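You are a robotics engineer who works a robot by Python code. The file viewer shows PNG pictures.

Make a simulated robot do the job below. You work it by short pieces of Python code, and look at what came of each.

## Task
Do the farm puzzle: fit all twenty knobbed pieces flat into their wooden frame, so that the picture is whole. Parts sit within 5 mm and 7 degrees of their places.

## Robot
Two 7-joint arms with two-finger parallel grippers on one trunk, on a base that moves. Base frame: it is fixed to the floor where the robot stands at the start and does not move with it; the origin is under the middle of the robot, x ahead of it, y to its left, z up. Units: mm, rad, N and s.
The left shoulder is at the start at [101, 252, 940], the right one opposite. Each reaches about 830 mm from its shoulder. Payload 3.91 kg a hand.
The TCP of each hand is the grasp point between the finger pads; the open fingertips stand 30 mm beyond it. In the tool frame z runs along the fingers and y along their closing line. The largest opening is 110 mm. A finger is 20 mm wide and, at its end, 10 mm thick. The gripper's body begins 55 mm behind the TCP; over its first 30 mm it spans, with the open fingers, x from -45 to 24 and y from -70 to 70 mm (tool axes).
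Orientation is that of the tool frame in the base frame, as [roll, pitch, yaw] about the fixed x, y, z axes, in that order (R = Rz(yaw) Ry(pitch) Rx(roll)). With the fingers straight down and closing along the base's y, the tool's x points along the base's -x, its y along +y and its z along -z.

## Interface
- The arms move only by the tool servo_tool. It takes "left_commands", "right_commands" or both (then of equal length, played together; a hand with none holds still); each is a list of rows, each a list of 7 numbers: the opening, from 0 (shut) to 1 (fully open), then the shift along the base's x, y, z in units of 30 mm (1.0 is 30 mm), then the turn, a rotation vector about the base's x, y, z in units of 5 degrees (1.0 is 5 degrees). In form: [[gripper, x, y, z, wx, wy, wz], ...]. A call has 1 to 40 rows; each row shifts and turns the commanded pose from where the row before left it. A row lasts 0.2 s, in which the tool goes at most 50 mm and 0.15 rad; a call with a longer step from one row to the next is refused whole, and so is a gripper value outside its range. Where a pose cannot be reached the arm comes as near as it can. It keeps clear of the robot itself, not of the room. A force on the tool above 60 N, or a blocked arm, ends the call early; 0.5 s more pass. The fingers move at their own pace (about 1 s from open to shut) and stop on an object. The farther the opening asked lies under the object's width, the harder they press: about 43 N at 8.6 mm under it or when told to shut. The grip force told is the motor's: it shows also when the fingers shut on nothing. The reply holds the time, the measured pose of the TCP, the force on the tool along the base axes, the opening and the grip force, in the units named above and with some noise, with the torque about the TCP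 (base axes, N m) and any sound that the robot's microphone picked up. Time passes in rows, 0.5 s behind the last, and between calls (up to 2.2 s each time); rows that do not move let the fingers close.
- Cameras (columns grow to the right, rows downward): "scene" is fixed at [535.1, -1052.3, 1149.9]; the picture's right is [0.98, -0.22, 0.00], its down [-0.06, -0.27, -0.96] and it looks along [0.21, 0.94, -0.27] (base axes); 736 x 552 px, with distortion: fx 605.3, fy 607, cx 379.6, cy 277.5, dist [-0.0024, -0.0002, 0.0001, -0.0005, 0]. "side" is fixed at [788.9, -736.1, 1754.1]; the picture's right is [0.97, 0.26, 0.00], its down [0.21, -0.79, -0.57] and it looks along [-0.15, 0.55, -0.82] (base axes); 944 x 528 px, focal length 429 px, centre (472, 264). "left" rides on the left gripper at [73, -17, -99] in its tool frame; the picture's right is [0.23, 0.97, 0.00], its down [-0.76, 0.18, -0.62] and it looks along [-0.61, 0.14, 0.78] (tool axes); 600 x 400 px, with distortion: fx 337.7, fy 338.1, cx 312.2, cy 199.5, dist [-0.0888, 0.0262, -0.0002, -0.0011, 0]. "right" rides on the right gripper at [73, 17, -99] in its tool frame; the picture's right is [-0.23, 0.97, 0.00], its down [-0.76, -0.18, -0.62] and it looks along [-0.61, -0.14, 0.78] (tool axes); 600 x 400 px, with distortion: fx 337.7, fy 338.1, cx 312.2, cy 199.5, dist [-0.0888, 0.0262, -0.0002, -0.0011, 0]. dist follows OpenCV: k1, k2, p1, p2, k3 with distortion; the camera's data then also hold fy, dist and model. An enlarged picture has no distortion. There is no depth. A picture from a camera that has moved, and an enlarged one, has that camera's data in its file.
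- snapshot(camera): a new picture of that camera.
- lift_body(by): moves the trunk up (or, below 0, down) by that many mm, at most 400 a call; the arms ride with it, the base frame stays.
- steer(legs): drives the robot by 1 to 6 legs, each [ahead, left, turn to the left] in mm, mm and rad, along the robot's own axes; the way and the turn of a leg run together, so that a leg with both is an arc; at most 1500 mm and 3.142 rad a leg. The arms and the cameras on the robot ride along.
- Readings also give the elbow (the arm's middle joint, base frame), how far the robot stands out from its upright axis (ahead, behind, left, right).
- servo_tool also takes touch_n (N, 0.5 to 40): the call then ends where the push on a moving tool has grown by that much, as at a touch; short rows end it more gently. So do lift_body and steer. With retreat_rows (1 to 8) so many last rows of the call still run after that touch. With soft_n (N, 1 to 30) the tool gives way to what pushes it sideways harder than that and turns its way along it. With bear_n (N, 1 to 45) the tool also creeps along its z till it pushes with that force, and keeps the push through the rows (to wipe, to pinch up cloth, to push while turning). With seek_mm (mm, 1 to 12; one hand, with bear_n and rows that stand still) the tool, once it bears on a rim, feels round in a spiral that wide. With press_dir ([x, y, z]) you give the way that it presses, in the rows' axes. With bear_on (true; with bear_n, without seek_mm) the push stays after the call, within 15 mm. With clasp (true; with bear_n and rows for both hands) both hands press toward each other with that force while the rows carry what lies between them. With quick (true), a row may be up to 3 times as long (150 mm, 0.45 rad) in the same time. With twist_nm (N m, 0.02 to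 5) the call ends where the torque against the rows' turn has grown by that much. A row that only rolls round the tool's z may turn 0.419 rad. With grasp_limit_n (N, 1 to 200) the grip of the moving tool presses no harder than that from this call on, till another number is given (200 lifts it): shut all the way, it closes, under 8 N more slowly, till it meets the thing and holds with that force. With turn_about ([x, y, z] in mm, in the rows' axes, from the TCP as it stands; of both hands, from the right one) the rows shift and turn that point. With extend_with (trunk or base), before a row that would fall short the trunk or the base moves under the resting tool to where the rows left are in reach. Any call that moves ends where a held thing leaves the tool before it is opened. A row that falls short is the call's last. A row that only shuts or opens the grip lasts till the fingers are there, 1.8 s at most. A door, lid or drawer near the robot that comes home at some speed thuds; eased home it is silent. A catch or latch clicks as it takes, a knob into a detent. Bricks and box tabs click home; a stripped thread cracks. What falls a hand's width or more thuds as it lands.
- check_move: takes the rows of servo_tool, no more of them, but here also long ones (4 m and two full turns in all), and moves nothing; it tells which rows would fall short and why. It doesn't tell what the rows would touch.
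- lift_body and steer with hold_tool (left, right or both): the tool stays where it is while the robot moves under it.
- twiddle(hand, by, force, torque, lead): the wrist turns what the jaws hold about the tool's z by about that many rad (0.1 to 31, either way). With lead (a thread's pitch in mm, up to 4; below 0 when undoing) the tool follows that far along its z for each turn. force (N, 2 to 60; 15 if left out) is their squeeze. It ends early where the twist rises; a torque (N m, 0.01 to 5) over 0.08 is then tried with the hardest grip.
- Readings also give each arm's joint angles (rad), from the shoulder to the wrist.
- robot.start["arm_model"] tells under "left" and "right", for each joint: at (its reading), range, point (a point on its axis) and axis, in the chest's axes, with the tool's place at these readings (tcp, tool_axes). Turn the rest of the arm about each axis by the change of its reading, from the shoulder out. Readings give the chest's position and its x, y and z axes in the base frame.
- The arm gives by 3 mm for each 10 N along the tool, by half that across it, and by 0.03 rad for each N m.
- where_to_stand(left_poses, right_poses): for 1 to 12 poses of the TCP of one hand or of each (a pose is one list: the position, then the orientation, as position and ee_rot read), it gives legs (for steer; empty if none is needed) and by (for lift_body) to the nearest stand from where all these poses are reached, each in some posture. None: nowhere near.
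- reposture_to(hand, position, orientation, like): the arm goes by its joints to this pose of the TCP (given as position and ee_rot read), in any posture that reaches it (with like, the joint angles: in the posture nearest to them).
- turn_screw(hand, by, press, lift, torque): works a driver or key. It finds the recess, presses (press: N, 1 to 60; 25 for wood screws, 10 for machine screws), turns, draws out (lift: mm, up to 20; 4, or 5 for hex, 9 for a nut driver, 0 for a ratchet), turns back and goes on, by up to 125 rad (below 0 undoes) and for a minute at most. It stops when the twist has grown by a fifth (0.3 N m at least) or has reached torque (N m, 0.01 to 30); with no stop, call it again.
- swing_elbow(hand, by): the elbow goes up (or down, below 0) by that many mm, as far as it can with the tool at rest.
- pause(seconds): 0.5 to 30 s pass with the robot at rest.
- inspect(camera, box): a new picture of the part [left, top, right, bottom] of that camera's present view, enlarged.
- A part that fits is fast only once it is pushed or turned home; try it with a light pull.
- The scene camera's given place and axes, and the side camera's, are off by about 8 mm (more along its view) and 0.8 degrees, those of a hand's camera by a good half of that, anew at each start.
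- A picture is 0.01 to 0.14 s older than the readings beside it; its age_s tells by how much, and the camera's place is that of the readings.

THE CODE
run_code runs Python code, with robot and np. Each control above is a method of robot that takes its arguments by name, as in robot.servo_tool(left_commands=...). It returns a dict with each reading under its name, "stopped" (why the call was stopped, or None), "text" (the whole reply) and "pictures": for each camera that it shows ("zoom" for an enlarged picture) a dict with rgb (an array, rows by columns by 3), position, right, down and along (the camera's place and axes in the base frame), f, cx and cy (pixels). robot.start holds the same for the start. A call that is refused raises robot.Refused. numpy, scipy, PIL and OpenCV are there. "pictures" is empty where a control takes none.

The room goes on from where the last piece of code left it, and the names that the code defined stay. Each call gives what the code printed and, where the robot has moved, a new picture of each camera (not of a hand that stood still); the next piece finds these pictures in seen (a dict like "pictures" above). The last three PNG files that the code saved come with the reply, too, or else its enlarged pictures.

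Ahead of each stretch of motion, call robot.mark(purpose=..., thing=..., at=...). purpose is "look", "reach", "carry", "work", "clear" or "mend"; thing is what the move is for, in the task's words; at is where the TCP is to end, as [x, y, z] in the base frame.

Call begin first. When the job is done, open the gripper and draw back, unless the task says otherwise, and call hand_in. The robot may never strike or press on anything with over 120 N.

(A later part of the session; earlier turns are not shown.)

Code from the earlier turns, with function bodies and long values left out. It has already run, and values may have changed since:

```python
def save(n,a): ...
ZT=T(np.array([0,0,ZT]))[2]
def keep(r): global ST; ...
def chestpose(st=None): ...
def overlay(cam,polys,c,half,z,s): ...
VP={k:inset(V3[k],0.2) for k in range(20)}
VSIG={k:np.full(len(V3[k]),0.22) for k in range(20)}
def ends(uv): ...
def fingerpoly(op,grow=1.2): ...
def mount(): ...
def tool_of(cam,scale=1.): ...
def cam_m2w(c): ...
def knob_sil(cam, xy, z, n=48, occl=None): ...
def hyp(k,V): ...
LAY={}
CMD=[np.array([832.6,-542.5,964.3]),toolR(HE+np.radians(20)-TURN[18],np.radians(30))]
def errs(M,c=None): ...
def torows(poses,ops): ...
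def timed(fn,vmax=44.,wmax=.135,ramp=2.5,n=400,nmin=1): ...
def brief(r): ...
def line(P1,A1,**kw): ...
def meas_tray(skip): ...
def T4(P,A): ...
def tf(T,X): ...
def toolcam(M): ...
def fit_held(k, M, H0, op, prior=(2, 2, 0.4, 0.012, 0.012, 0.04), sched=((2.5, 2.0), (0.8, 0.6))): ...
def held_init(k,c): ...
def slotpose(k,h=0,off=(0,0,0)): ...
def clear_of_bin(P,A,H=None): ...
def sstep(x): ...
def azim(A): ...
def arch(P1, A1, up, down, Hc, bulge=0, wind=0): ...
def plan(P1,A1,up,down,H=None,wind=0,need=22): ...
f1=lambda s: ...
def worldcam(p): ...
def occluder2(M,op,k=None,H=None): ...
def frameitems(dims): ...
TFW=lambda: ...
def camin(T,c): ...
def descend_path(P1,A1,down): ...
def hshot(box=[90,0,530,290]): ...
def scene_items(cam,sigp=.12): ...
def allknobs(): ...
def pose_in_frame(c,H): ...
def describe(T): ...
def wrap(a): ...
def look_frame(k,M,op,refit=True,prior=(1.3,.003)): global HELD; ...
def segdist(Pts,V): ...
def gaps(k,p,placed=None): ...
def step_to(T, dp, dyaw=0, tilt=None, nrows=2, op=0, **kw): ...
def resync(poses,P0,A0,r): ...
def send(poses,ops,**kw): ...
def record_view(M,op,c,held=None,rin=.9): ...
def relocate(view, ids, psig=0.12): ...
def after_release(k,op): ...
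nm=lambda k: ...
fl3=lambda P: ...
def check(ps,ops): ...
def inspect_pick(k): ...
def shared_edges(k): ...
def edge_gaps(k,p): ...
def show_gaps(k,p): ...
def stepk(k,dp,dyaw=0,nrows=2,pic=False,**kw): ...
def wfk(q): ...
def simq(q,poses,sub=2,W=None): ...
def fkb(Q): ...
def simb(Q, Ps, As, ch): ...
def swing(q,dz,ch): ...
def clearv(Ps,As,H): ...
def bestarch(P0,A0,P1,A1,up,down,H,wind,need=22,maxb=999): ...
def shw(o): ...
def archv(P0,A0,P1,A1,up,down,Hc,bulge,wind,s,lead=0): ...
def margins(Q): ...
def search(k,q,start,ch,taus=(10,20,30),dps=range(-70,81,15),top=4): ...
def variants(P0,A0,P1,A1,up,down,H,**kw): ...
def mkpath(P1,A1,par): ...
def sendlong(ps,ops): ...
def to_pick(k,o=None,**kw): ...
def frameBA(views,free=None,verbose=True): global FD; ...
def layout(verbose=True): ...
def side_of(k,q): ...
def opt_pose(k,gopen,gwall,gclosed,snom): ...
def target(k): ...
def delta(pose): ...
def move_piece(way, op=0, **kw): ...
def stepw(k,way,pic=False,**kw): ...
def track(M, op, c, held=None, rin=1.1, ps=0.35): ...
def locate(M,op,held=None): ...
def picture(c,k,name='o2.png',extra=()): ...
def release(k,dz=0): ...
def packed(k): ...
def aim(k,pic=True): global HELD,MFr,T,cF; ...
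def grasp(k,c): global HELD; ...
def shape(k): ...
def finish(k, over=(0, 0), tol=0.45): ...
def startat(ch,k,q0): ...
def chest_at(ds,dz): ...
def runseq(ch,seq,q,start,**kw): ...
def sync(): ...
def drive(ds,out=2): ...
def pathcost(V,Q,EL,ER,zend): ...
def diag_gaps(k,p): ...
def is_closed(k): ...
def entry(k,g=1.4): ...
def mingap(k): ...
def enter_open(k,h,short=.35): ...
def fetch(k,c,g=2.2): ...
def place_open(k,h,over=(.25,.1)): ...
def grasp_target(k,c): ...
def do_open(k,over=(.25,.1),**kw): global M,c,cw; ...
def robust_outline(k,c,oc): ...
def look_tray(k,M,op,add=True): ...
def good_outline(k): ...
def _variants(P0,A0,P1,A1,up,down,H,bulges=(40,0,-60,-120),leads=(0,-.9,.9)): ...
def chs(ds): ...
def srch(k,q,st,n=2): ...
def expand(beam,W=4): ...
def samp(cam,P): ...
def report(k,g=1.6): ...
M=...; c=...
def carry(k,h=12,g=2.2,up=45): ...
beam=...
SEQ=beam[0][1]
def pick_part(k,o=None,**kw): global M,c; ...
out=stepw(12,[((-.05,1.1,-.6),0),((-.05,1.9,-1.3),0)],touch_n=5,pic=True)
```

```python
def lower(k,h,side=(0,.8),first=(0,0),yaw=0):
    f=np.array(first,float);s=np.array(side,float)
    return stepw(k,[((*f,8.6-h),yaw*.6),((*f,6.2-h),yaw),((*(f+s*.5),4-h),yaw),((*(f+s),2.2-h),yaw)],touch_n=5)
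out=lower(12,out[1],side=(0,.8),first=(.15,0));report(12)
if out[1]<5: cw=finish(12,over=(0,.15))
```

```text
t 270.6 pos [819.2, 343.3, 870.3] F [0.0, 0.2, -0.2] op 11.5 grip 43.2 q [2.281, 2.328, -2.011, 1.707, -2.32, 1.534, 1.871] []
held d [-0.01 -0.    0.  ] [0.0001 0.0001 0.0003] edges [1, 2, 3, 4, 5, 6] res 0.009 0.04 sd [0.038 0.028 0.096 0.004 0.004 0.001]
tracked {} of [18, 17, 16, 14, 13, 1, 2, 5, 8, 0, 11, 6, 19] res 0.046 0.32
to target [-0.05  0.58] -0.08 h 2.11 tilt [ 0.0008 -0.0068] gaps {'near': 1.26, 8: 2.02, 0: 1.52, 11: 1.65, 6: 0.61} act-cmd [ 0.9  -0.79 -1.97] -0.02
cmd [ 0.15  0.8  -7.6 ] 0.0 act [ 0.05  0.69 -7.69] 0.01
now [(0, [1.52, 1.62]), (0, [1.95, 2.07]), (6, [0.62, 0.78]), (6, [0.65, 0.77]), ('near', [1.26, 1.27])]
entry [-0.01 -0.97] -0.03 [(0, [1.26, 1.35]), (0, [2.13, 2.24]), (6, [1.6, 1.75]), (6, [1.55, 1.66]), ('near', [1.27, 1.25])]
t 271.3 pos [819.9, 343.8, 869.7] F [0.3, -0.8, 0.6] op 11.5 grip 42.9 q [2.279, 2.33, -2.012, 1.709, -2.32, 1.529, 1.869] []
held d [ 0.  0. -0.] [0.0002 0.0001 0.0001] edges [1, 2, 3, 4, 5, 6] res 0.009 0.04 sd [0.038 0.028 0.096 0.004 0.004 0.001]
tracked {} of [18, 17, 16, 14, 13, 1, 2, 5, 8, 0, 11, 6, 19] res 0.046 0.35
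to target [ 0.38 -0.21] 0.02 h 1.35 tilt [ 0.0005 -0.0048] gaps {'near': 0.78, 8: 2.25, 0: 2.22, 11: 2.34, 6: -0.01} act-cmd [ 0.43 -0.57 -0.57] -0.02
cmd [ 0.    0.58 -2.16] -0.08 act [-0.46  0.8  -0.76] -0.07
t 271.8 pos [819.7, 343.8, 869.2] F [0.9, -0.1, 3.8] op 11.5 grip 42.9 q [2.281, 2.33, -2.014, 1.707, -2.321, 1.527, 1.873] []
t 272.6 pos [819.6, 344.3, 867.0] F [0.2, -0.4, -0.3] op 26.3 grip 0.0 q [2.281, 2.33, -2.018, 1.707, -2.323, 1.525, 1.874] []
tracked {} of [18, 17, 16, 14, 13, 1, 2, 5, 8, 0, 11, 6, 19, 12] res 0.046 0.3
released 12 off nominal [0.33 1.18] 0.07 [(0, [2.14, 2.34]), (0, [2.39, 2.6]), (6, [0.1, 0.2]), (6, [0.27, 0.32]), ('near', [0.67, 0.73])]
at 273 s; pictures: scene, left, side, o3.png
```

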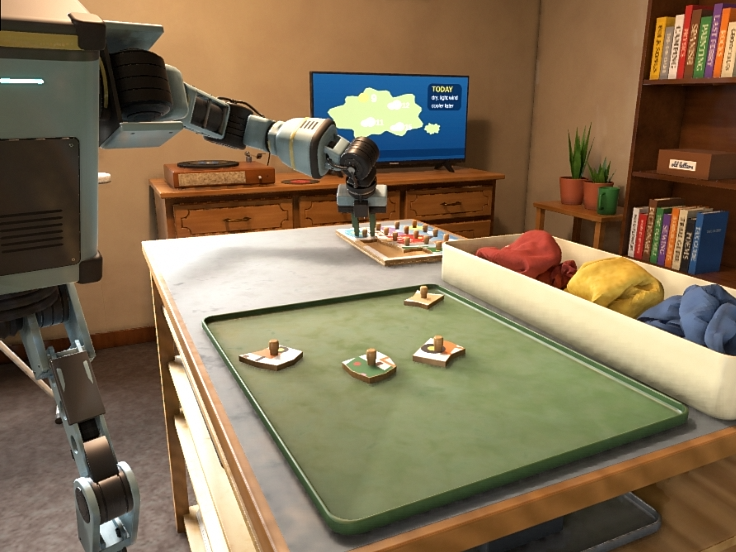

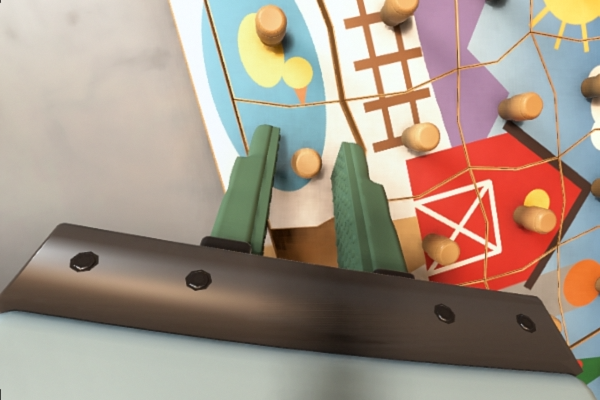

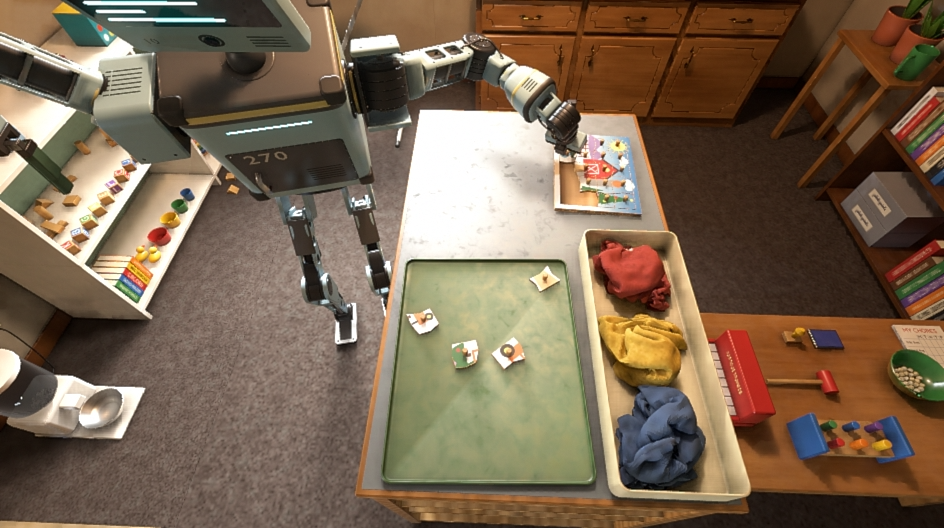

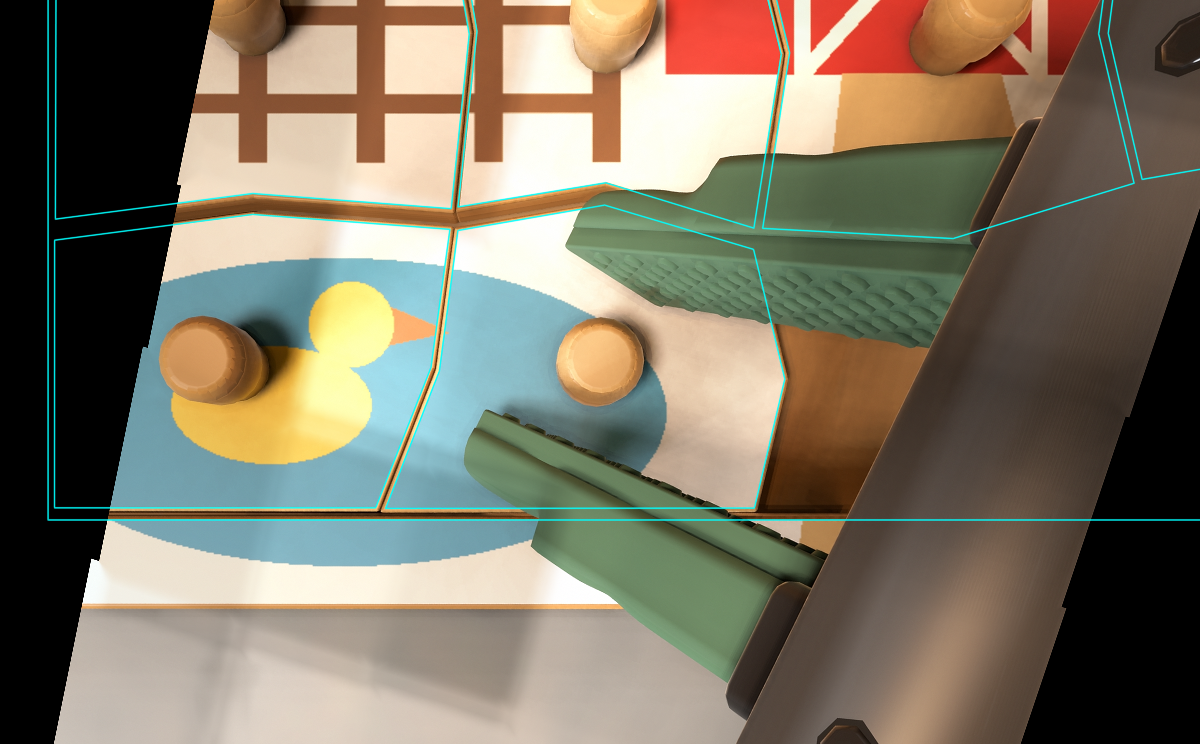

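```python
ZB=np.array([-.8,0,1.3]);BIAS=np.array([.6,-.2,0])
ch0=chestpose();q0=np.array(ST['left_joint angles'],float)
beam=[(0,[],q0,(CMD[0].copy(),CMD[1].copy()))]
for lv in range(4):
    beam=expand(beam,4)
print([(round(b[0],1),[k for k,_ in b[1]]) for b in beam])
SEQ=next((b for b in beam if b[1][0][0]==3),beam[0])[1]
for k,o in SEQ: print(k,shw(o))
if SEQ[0][0]==3: ok=pick_part(3,SEQ[0][1])
```

```text
[(-0.6, [3, 4, 9, 10]), (-0.6, [3, 4, 9, 10]), (-0.5, [3, 9, 4, 10]), (-0.5, [3, 4, 9, 10])]
3 {'tau': 30, 'dp': -120, 'go': (36, 15, 40, 0, 0, 0), 'back': (45, 50, 15, 40, 0, 0.9), 'turn': (-53, -127), 'cb': 54, 'margin': 0.23, 'j': 2, 'ez': (1101, 1110), 'j4': (1.78, 1.01), 'cost': 2.29}
4 {'tau': 30, 'dp': 20, 'go': (36, 15, 15, 0, 0, 0), 'back': (45, 50, 15, -60, 0, 0), 'turn': (-4, 144), 'cb': 251, 'margin': 0.23, 'j': 4, 'ez': (1117, 1120), 'j4': (1.98, 1.94), 'cost': 1.84}
9 {'tau': 30, 'dp': 20, 'go': (36, 15, 15, 0, 0, 0), 'back': (45, 50, 15, 40, 0, 0), 'turn': (-163, 163), 'cb': 140, 'margin': 0.24, 'j': 4, 'ez': (1124, 1124), 'j4': (1.3, 1.74), 'cost': 2.24}
10 {'tau': 30, 'dp': 20, 'go': (36, 15, 40, 40, 0, 0.9), 'back': (45, 50, 15, 40, 0, -0.9), 'turn': (-47, 47), 'cb': 134, 'margin': 0.26, 'j': 4, 'ez': (1119, 1119), 'j4': (1.44, 1.95), 'cost': 1.41}
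3 {'tau': 30, 'dp': -120, 'go': (36, 15, 40, 0, 0, 0), 'back': (45, 50, 15, 40, 0, 0.9), 'turn': (-53, -127), 'cb': 54, 'margin': 0.23, 'j': 2, 'ez': (1101, 1110), 'j4': (1.78, 1.01), 'cost': 2.29}
path (36, 15, 40, 0, 0, 0) turn -53 rows 15 margin 0.23 elbow 1099.0
t 276.1 pos [812.4, -124.0, 910.4] F [0.5, -0.4, 0.4] op 74.5 grip 0.1 q [2.103, 1.29, -2.075, 1.806, -2.098, 1.442, 2.084] []
pnp [-0.87 -0.65  1.84] [-0.0023  0.0025  0.0015] 7 0.113 knob moved [0.09 0.08] seen-model [ 0.14 -0.06] [(30, 0.06, 0.07), (25, -0.06, 0.13), (25, -0.1, -0.04), (52, -0.15, -0.06), (30, -0.03, -0.03), (29, -0.13, -0.04), (20, -0.31, -0.01)]
cam-cmd [-0.21 -0.86 -0.01] [-0.0027  0.0034  0.0032] seen-cmd [-1.35 -1.82  1.89] [-0.0051  0.0059  0.0047]
layout W,H,inset [211.791 299.345   1.017] bias -0.027 rms 0.87
True (True, False) [ 1.01 -0.05 -0.  ] [(11, [1.29, 1.4]), (12, [2.01, 2.03]), (12, [1.78, 1.81]), ('near', [1.2, 1.44]), (11, [1.95, 1.91])]
at 276 s; pictures: scene, left, side, o1.png
```

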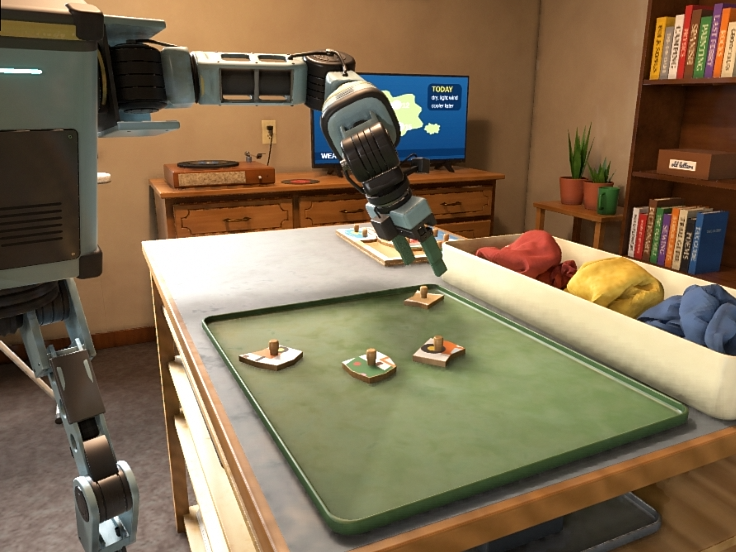

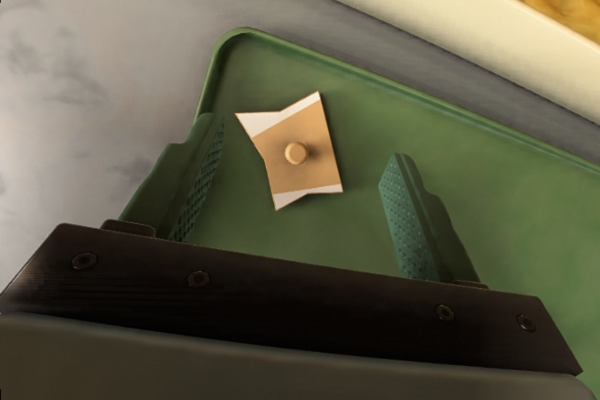

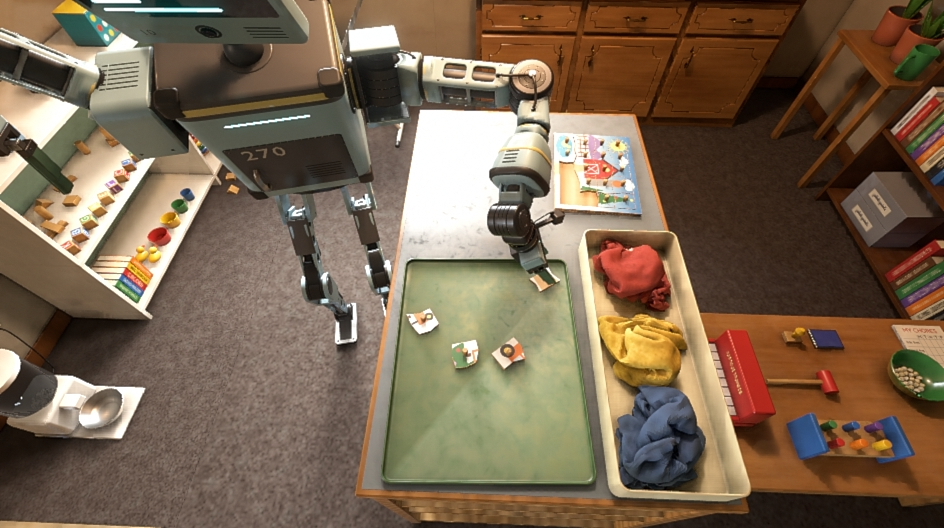

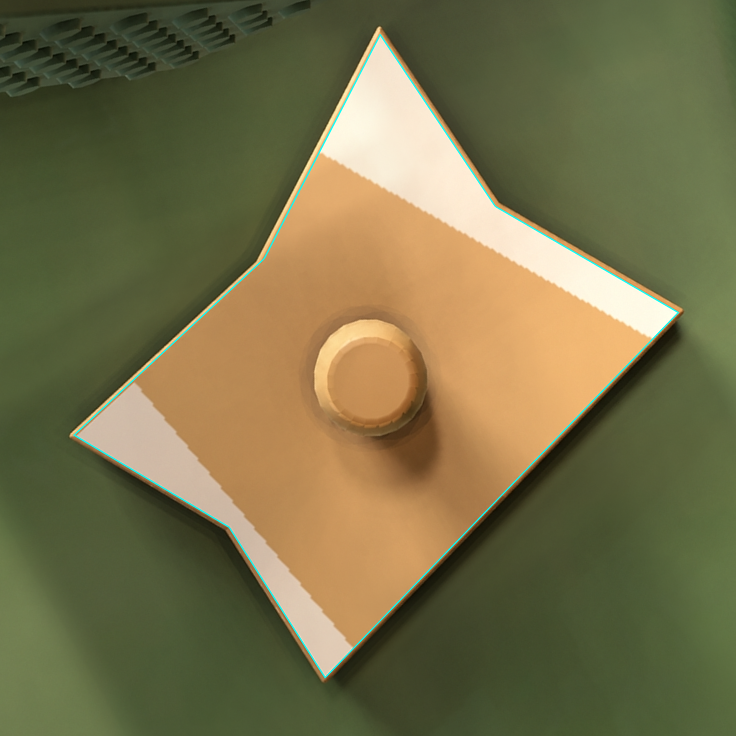

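```python
out=fetch(3,c,g=1.6);report(3)
```

```text
t 278.2 pos [812.9, -124.4, 864.8] F [0.4, -0.4, 0.6] op 11.4 grip 43.4 q [1.993, 1.244, -2.091, 1.749, -2.145, 1.342, 2.147] []
held d [0.78 0.33 0.11] [-0.0005  0.0023  0.0012] edges [1, 3, 4, 5, 6] res 0.015 0.04 sd [0.044 0.036 0.149 0.004 0.003 0.001]
knob in tool [ 0.81 -0.04 23.34]
path (45, 42, 15, 40, 0, 0) turn -127 rows 22 margin 0.17 elbow 1129.0
bin clearance 23.0 margins [0.76 0.18 0.49 0.27 0.56 0.48 0.89]
t 283.2 pos [836.4, 305.2, 878.8] F [0.7, -0.7, -0.4] op 11.3 grip 42.9 q [2.276, 2.155, -2.009, 0.993, -1.134, 1.525, -1.955] []
held d [-0.28 -0.07 -0.15] [-0.001   0.0027 -0.0001] edges [1, 3, 4, 5, 6] res 0.017 0.04 sd [0.043 0.035 0.107 0.004 0.003 0.001]
tracked {14: ([-0.13, -0.01], -0.01), 2: ([-0.13, -0.0], -0.0), 5: ([-0.16, 0.33], -0.35), 7: ([-0.07, -0.34], 0.08), 19: ([-0.2, 0.02], -0.13)} of [16, 14, 2, 5, 7, 11, 19] res 0.066 0.57
to target [-0.13  1.76] -0.16 h 11.1 tilt [ 0.0053 -0.0015] gaps {'near': 0.93, 0: 2.32, 11: 1.38, 19: 1.98, 12: 1.79} act-cmd [ 0.48 -0.52 -2.05] 0.18
now [(11, [1.38, 1.6]), (12, [1.85, 1.93]), (12, [1.79, 1.88]), ('near', [0.96, 1.37]), (11, [1.88, 1.95])]
entry [0.12 0.16] -0.17 [(11, [1.26, 1.39]), (12, [1.8, 1.82]), (12, [1.59, 1.61]), ('near', [1.17, 1.41]), (11, [1.82, 1.8])]
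at 283 s; pictures: scene, left, side, o2.png
```

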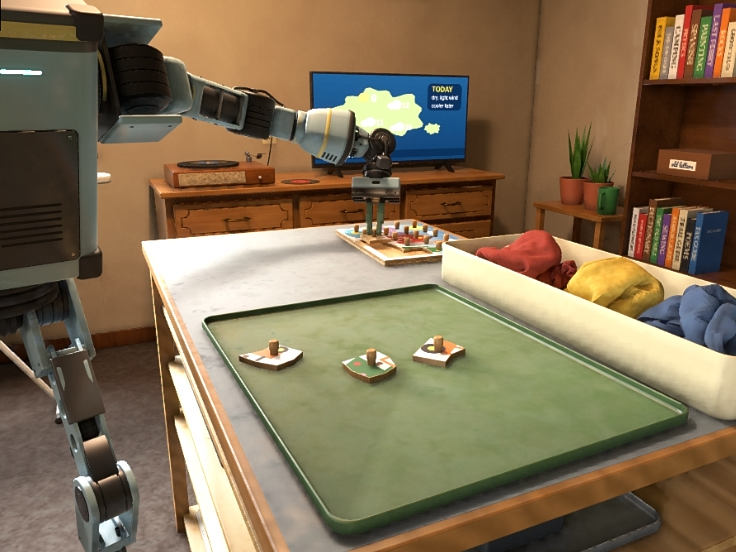

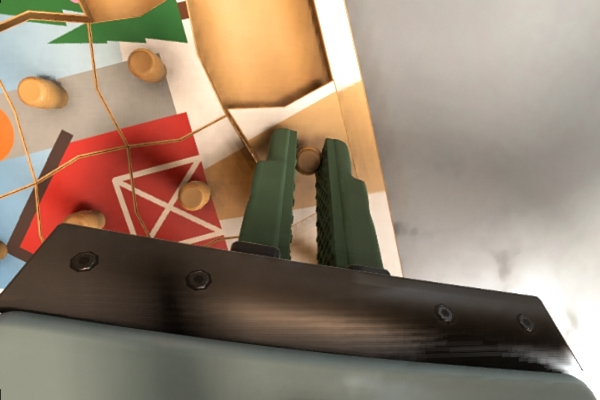

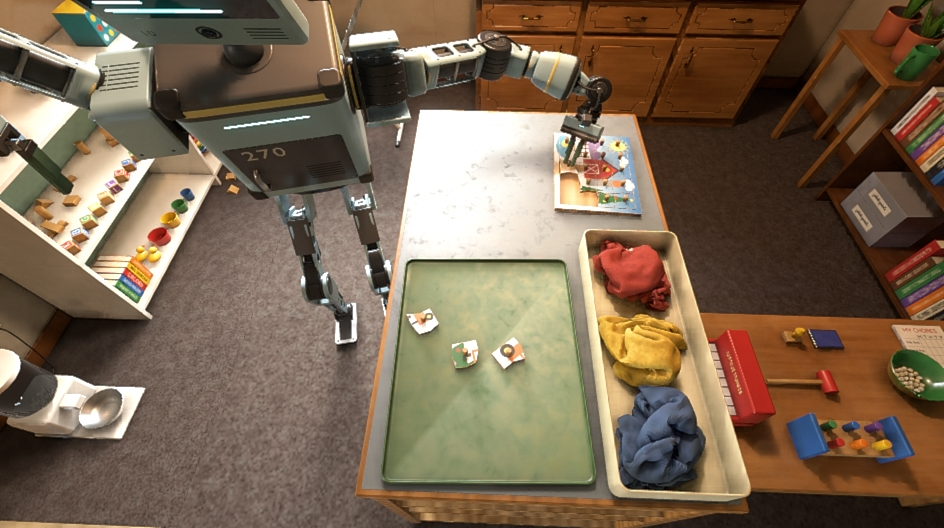

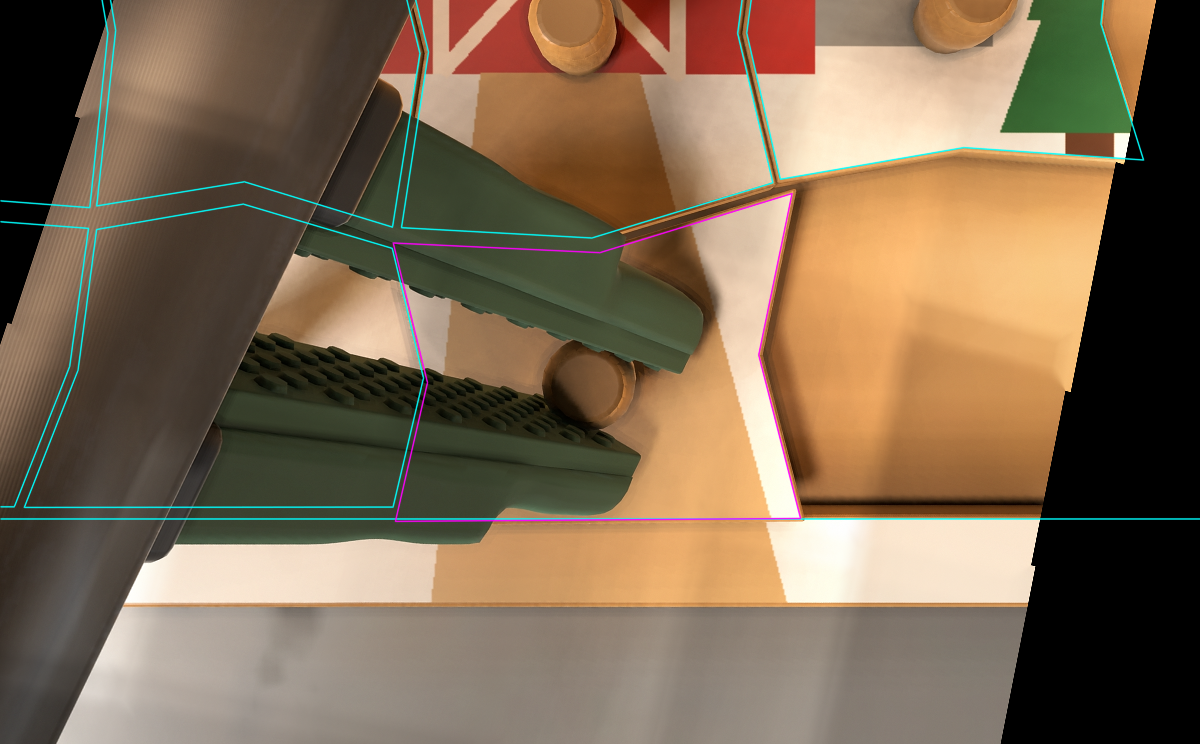

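```python
h=out[1];y_=np.radians(-.15)
out=stepw(3,[((.2,.05,9.6-h),y_*.5),((.2,.05,8.2-h),y_),((.2,.05,6-h),y_),((.1,.6,3.9-h),y_),((0,1.15,2.2-h),y_)],touch_n=5);report(3)
if out[1]<5: cw=finish(3,over=(0,.15))
```

```text
t 284.5 pos [834.9, 306.0, 872.5] F [-0.2, 0.7, -0.5] op 11.3 grip 42.8 q [2.297, 2.15, -2.04, 0.974, -1.131, 1.513, -1.972] []
held d [ 0.02 -0.01 -0.07] [-0.0006  0.0016  0.0006] edges [1, 3, 4, 5, 6] res 0.011 0.02 sd [0.041 0.034 0.105 0.004 0.003 0.001]
tracked {5: ([-0.11, -0.18], 0.06)} of [16, 2, 5, 7, 11, 19, 12] res 0.056 0.97
to target [-0.74  0.88] -0.25 h 2.97 tilt [ 0.0048 -0.003 ] gaps {'near': 1.49, 0: 1.29, 11: 0.77, 19: 1.16, 12: 0.82} act-cmd [ 1.11 -0.79 -1.21] 0.39
cmd [ 0.    1.15 -8.9 ] -0.15 act [ 0.61  0.86 -8.14] 0.09
now [(11, [0.77, 1.04]), (12, [1.1, 1.21]), (12, [0.82, 0.94]), ('near', [1.52, 2.02]), (11, [0.95, 1.05])]
entry [-0.51 -0.71] -0.26 [(11, [1.23, 1.36]), (12, [1.79, 1.81]), (12, [1.58, 1.62]), ('near', [1.15, 1.39]), (11, [1.8, 1.78])]
t 285.2 pos [836.4, 306.0, 869.6] F [-0.4, -1.2, 1.0] op 11.3 grip 42.8 q [2.307, 2.143, -2.056, 0.955, -1.129, 1.517, -1.991] []
held d [ 0.   -0.   -0.03] [-0.0003  0.0011  0.0002] edges [1, 3, 4, 5, 6] res 0.007 0.01 sd [0.041 0.034 0.105 0.004 0.003 0.001]
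tracked {} of [16, 2, 5, 11, 19, 12] res 0.059 1.06
to target [-0.49 -0.09] 0.26 h -0.27 tilt [ 0.0029 -0.0038] gaps {'near': 1.52, 0: 0.96, 11: 1.01, 19: 1.52, 12: -0.21} act-cmd [ 1.46 -0.67 -1.4 ] 0.11
cmd [-0.59  0.83 -3.02] -0.25 act [-0.25  0.95 -3.23] -0.51
t 285.8 pos [836.9, 307.2, 868.2] F [0.1, -0.5, -0.3] op 26.3 grip 0.2 q [2.304, 2.145, -2.056, 0.963, -1.133, 1.51, -1.984] []
tracked {12: ([0.13, 0.0], 0.01), 3: ([0.04, -0.01], 0.41)} of [16, 2, 5, 0, 11, 19, 12, 3] res 0.081 1.11
released 3 off nominal [1.26 1.8 ] 0.16 [(11, [0.99, 1.2]), (12, [0.13, 0.2]), (12, [-0.06, 0.03]), ('near', [1.37, 1.77]), (11, [0.9, 0.96])]
at 286 s; pictures: scene, left, side, o3.png
```

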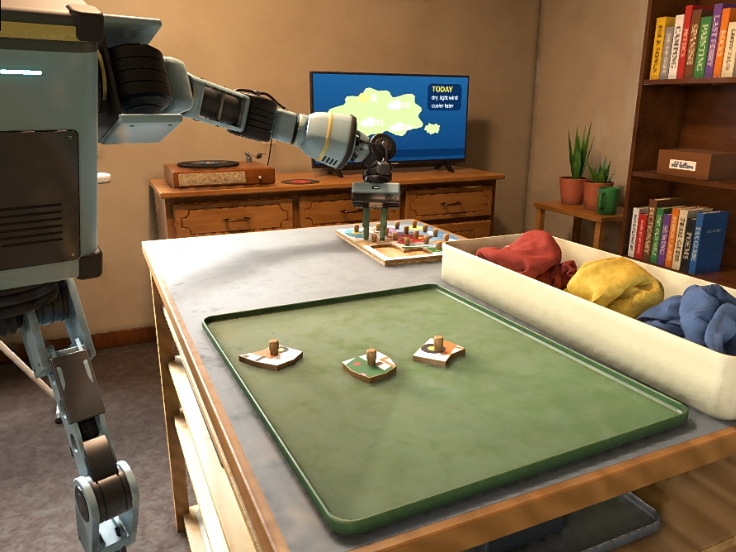

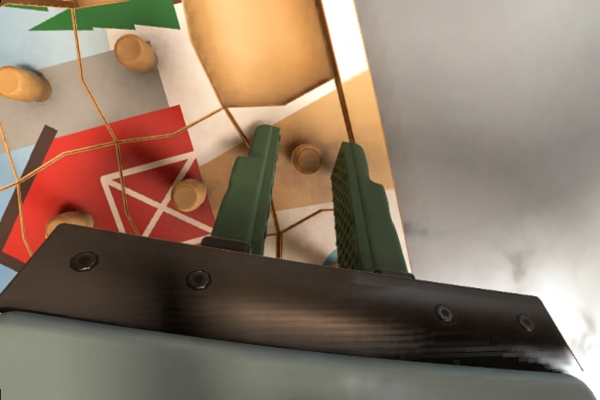

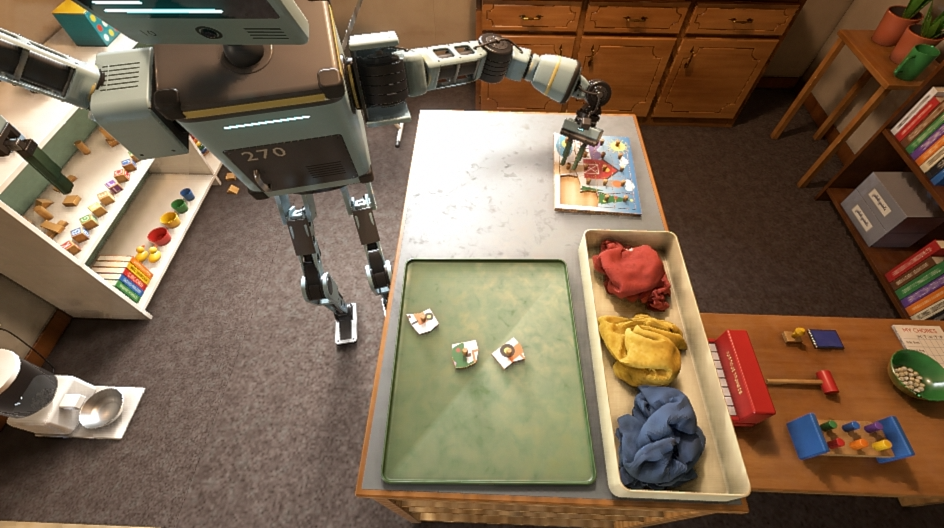

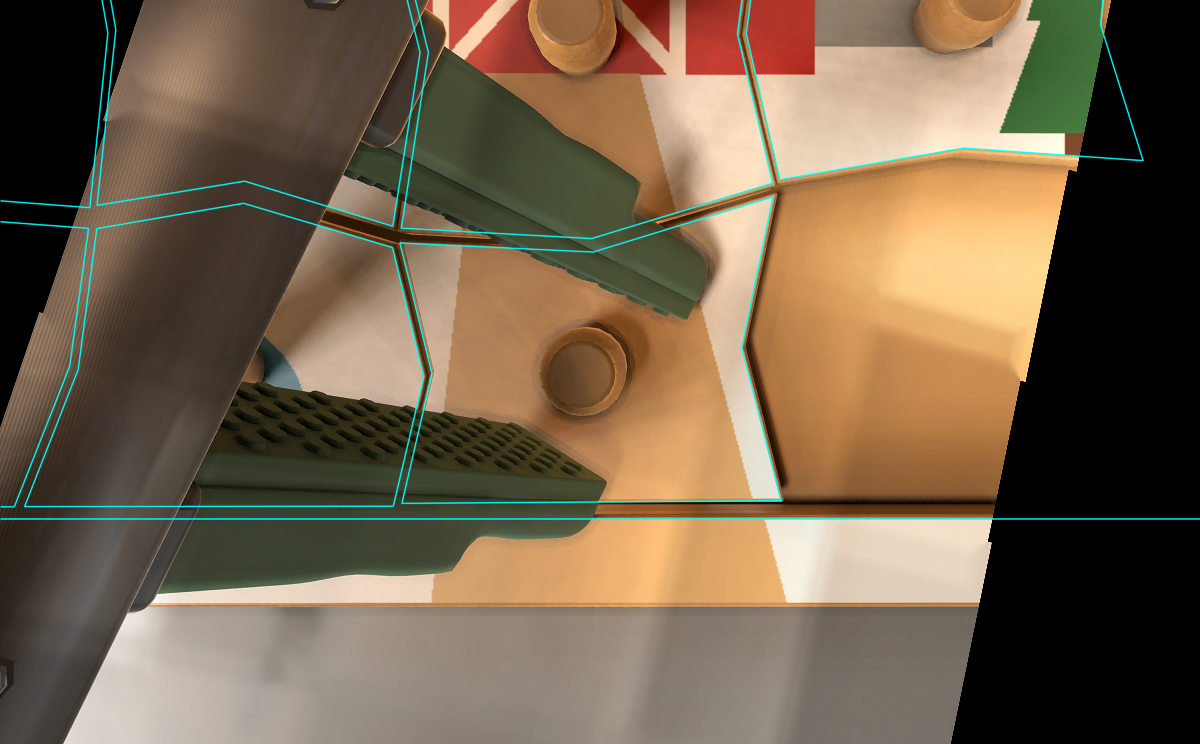

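```python
ZB=np.array([-.9,.2,1.6]);BIAS=np.array([.9,-.5,0])
ch0=chestpose();q0=np.array(ST['left_joint angles'],float)
beam=[(0,[],q0,(CMD[0].copy(),CMD[1].copy()))]
for lv in range(3):
    beam=expand(beam,4)
print([(round(b[0],1),[k for k,_ in b[1]]) for b in beam])
SEQ=next((b for b in beam if b[1][0][0]==4),beam[0])[1]
for k,o in SEQ: print(k,shw(o))
if SEQ[0][0]==4: ok=pick_part(4,SEQ[0][1])
```

```text
[(-0.7, [4, 9, 10]), (-0.6, [4, 9, 10]), (-0.6, [4, 9, 10]), (-0.6, [9, 4, 10])]
4 {'tau': 30, 'dp': 20, 'go': (36, 15, 15, 0, 0, 0), 'back': (45, 50, 15, -60, 0, 0), 'turn': (-4, 144), 'cb': 251, 'margin': 0.25, 'j': 4, 'ez': (1121, 1122), 'j4': (1.96, 1.92), 'cost': 1.87}
9 {'tau': 30, 'dp': 20, 'go': (36, 15, 15, 0, 0, 0), 'back': (45, 50, 15, 40, 0, 0), 'turn': (-163, 163), 'cb': 140, 'margin': 0.26, 'j': 4, 'ez': (1125, 1125), 'j4': (1.26, 1.72), 'cost': 2.24}
10 {'tau': 30, 'dp': 20, 'go': (36, 15, 40, 40, 0, 0.9), 'back': (45, 50, 15, 40, 0, 0), 'turn': (-47, 47), 'cb': 134, 'margin': 0.32, 'j': 4, 'ez': (1120, 1120), 'j4': (1.41, 1.93), 'cost': 1.44}
4 {'tau': 30, 'dp': 20, 'go': (36, 15, 15, 0, 0, 0), 'back': (45, 50, 15, -60, 0, 0), 'turn': (-4, 144), 'cb': 251, 'margin': 0.25, 'j': 4, 'ez': (1121, 1122), 'j4': (1.96, 1.92), 'cost': 1.87}
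path (36, 15, 15, 0, 0, 0) turn -4 rows 19 margin 0.29 elbow 1117.0
t 290.0 pos [566.6, -293.0, 909.0] F [0.4, -1.2, 0.1] op 74.3 grip 0.0 q [2.044, 1.094, -2.005, 2.021, -1.761, 0.705, 0.124] []
edge 0 refound
pnp [ 0.88 -0.51 -0.47] [0.0004 0.0039 0.0002] 14 0.124 knob moved [-0.03  0.12] seen-model [ 0.06 -0.14] [(17, -0.3, 0.04), (35, 0.09, -0.07), (36, -0.26, -0.06), (30, -0.16, 0.07), (30, -0.12, -0.05), (54, -0.02, -0.01), (24, -0.22, -0.29)]
cam-cmd [-1.04  0.94 -0.86] [-0.0002  0.0029  0.0024] seen-cmd [-0.66  0.48 -1.28] [0.0002 0.0067 0.0026]
layout W,H,inset [211.727 299.383   1.019] bias -0.013 rms 0.94
False (True, False) [ 0.82  0.37 -0.  ] [(19, [1.27, 1.38]), (19, [2.01, 2.16]), (3, [2.32, 2.21]), (3, [1.88, 1.77]), ('near', [1.27, 1.34])]
at 290 s; pictures: scene, left, side, o1.png
```

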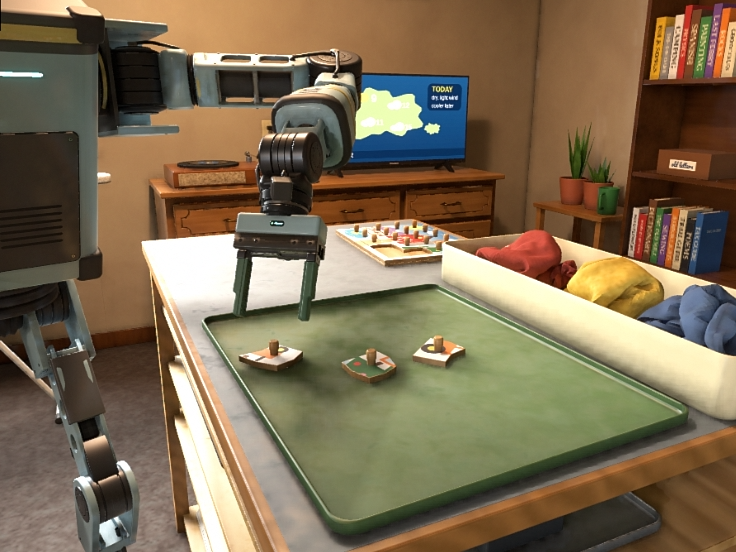

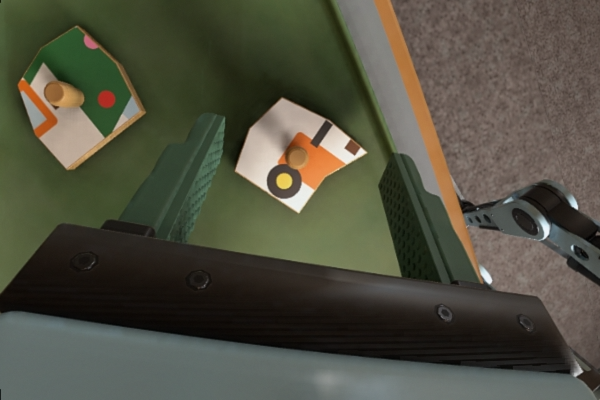

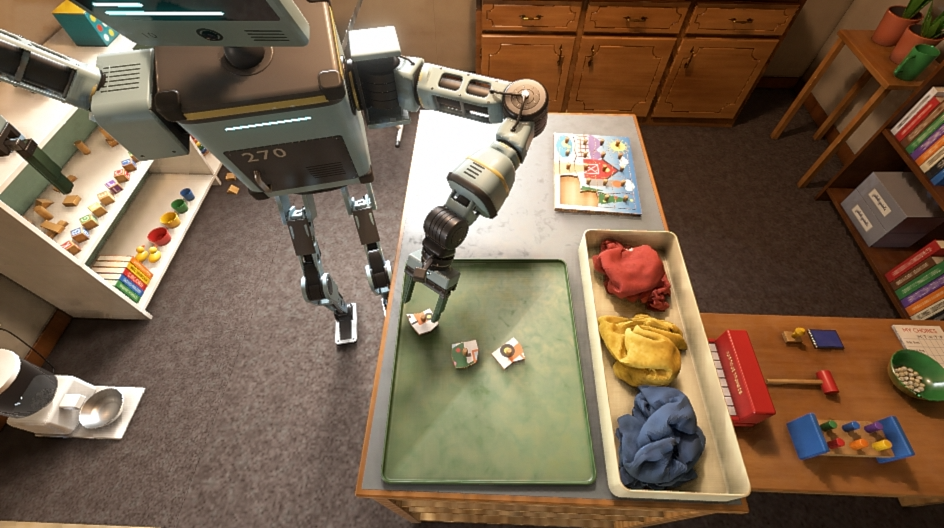

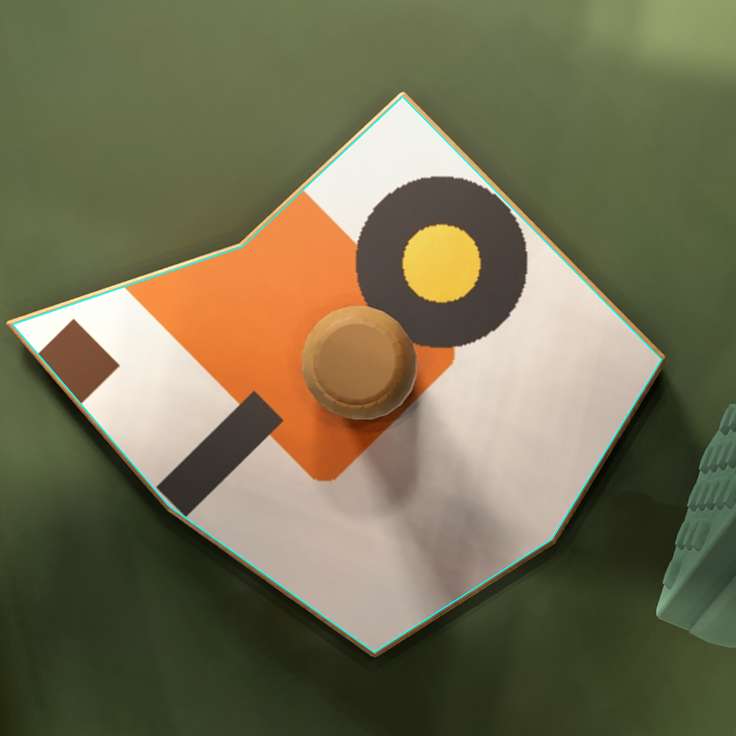

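```python
print(VSIG[4]);save('o1.png',overlay(c,[(VP[4],ZT,(0,255,255))],(VP[4][0]+VP[4][1])/2+[8,5],(28,20),ZT,22))
```

```text
[0.22 0.05 0.05 0.05 0.05 0.05 0.05]
at 290 s; pictures: o1.png
```

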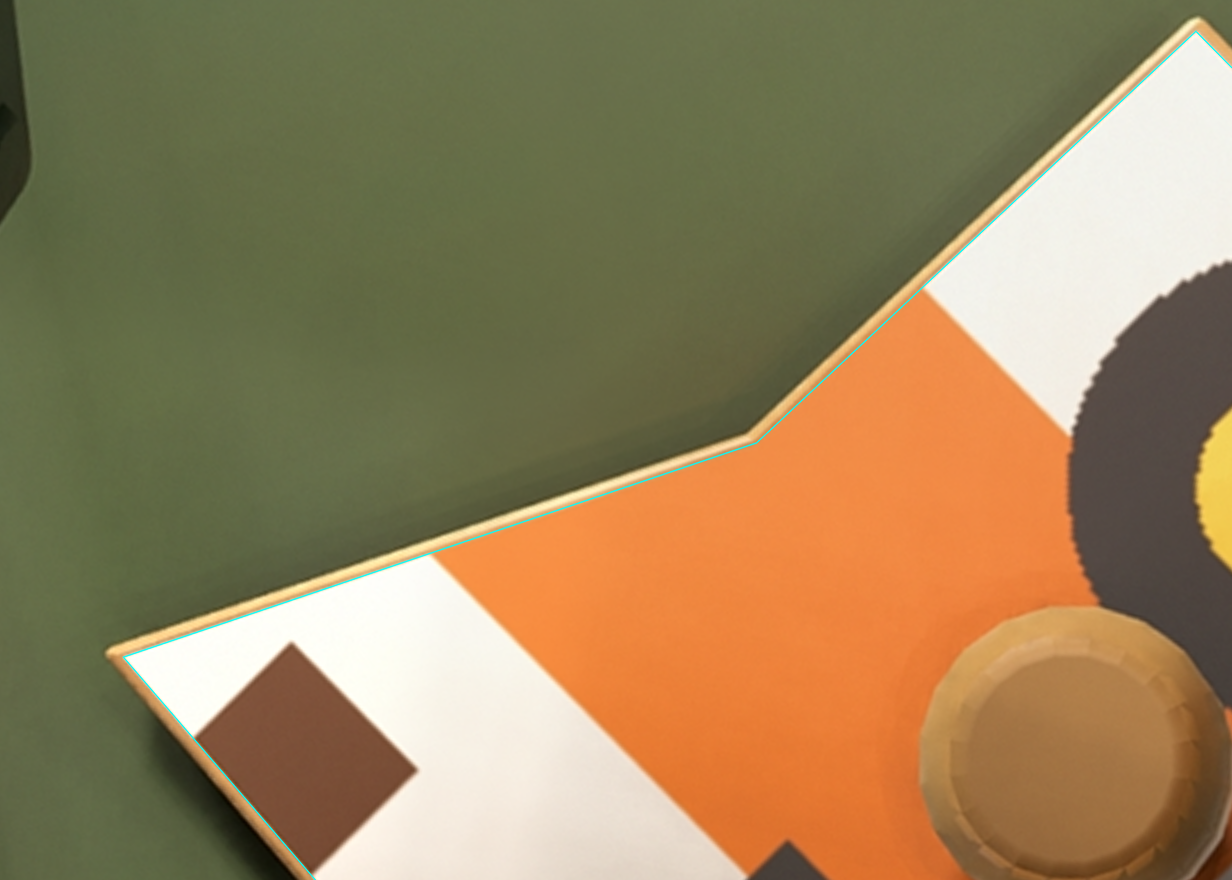

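```python
VSIG[4][0]=.06
out=fetch(4,c,g=1.6);report(4)
```

```text
t 292.3 pos [567.4, -296.4, 865.1] F [0.1, 0.3, -0.1] op 11.6 grip 42.9 q [1.946, 1.045, -2.037, 1.953, -1.841, 0.611, 0.148] []
held d [0.44 1.08 0.75] [-0.0004 -0.0012 -0.0005] edges [0, 1, 2, 3, 4, 5] res 0.016 0.05 sd [0.029 0.026 0.123 0.004 0.003 0.001]
knob in tool [-0.63  0.02 21.77]
path (45, 42, 15, -60, 0, 0) turn 144 rows 24 margin 0.24 elbow 1126.0
bin clearance 32.0 margins [0.79 0.28 0.51 0.24 0.5  0.46 1.45]
t 297.8 pos [836.9, 233.1, 880.0] F [0.6, -0.3, -0.3] op 11.6 grip 42.8 q [2.159, 2.257, -2.054, 1.934, -2.36, 1.258, 1.56] []
held d [-0.    0.05  0.03] [-0.0012 -0.001  -0.0006] edges [0, 1, 2, 3, 4, 5] res 0.018 0.04 sd [0.029 0.026 0.096 0.004 0.003 0.001]
tracked {15: ([0.03, 0.42], -0.02), 5: ([0.23, 0.35], 0.19), 7: ([0.12, 0.11], -0.04), 11: ([0.12, 0.13], 0.05), 19: ([0.22, 0.09], 0.21), 3: ([0.2, -0.38], -0.06)} of [15, 5, 7, 11, 6, 19, 12, 3] res 0.067 0.54
to target [0.42 0.04] -0.11 h 11.08 tilt [-0.0064 -0.0056] gaps {'near': 1.21, 11: 1.91, 19: 1.53, 3: 0.01} act-cmd [ 0.95  0.97 -2.55] 0.2
now [(19, [1.53, 1.66]), (19, [1.9, 2.07]), (3, [0.39, 0.42]), (3, [0.01, 0.03]), ('near', [1.22, 1.48])]
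entry [ 0.08 -1.63] -0.16 [(19, [1.43, 1.48]), (19, [2.12, 2.22]), (3, [2.02, 1.98]), (3, [1.62, 1.58]), ('near', [1.37, 1.51])]
at 298 s; pictures: scene, left, side, o2.png
```

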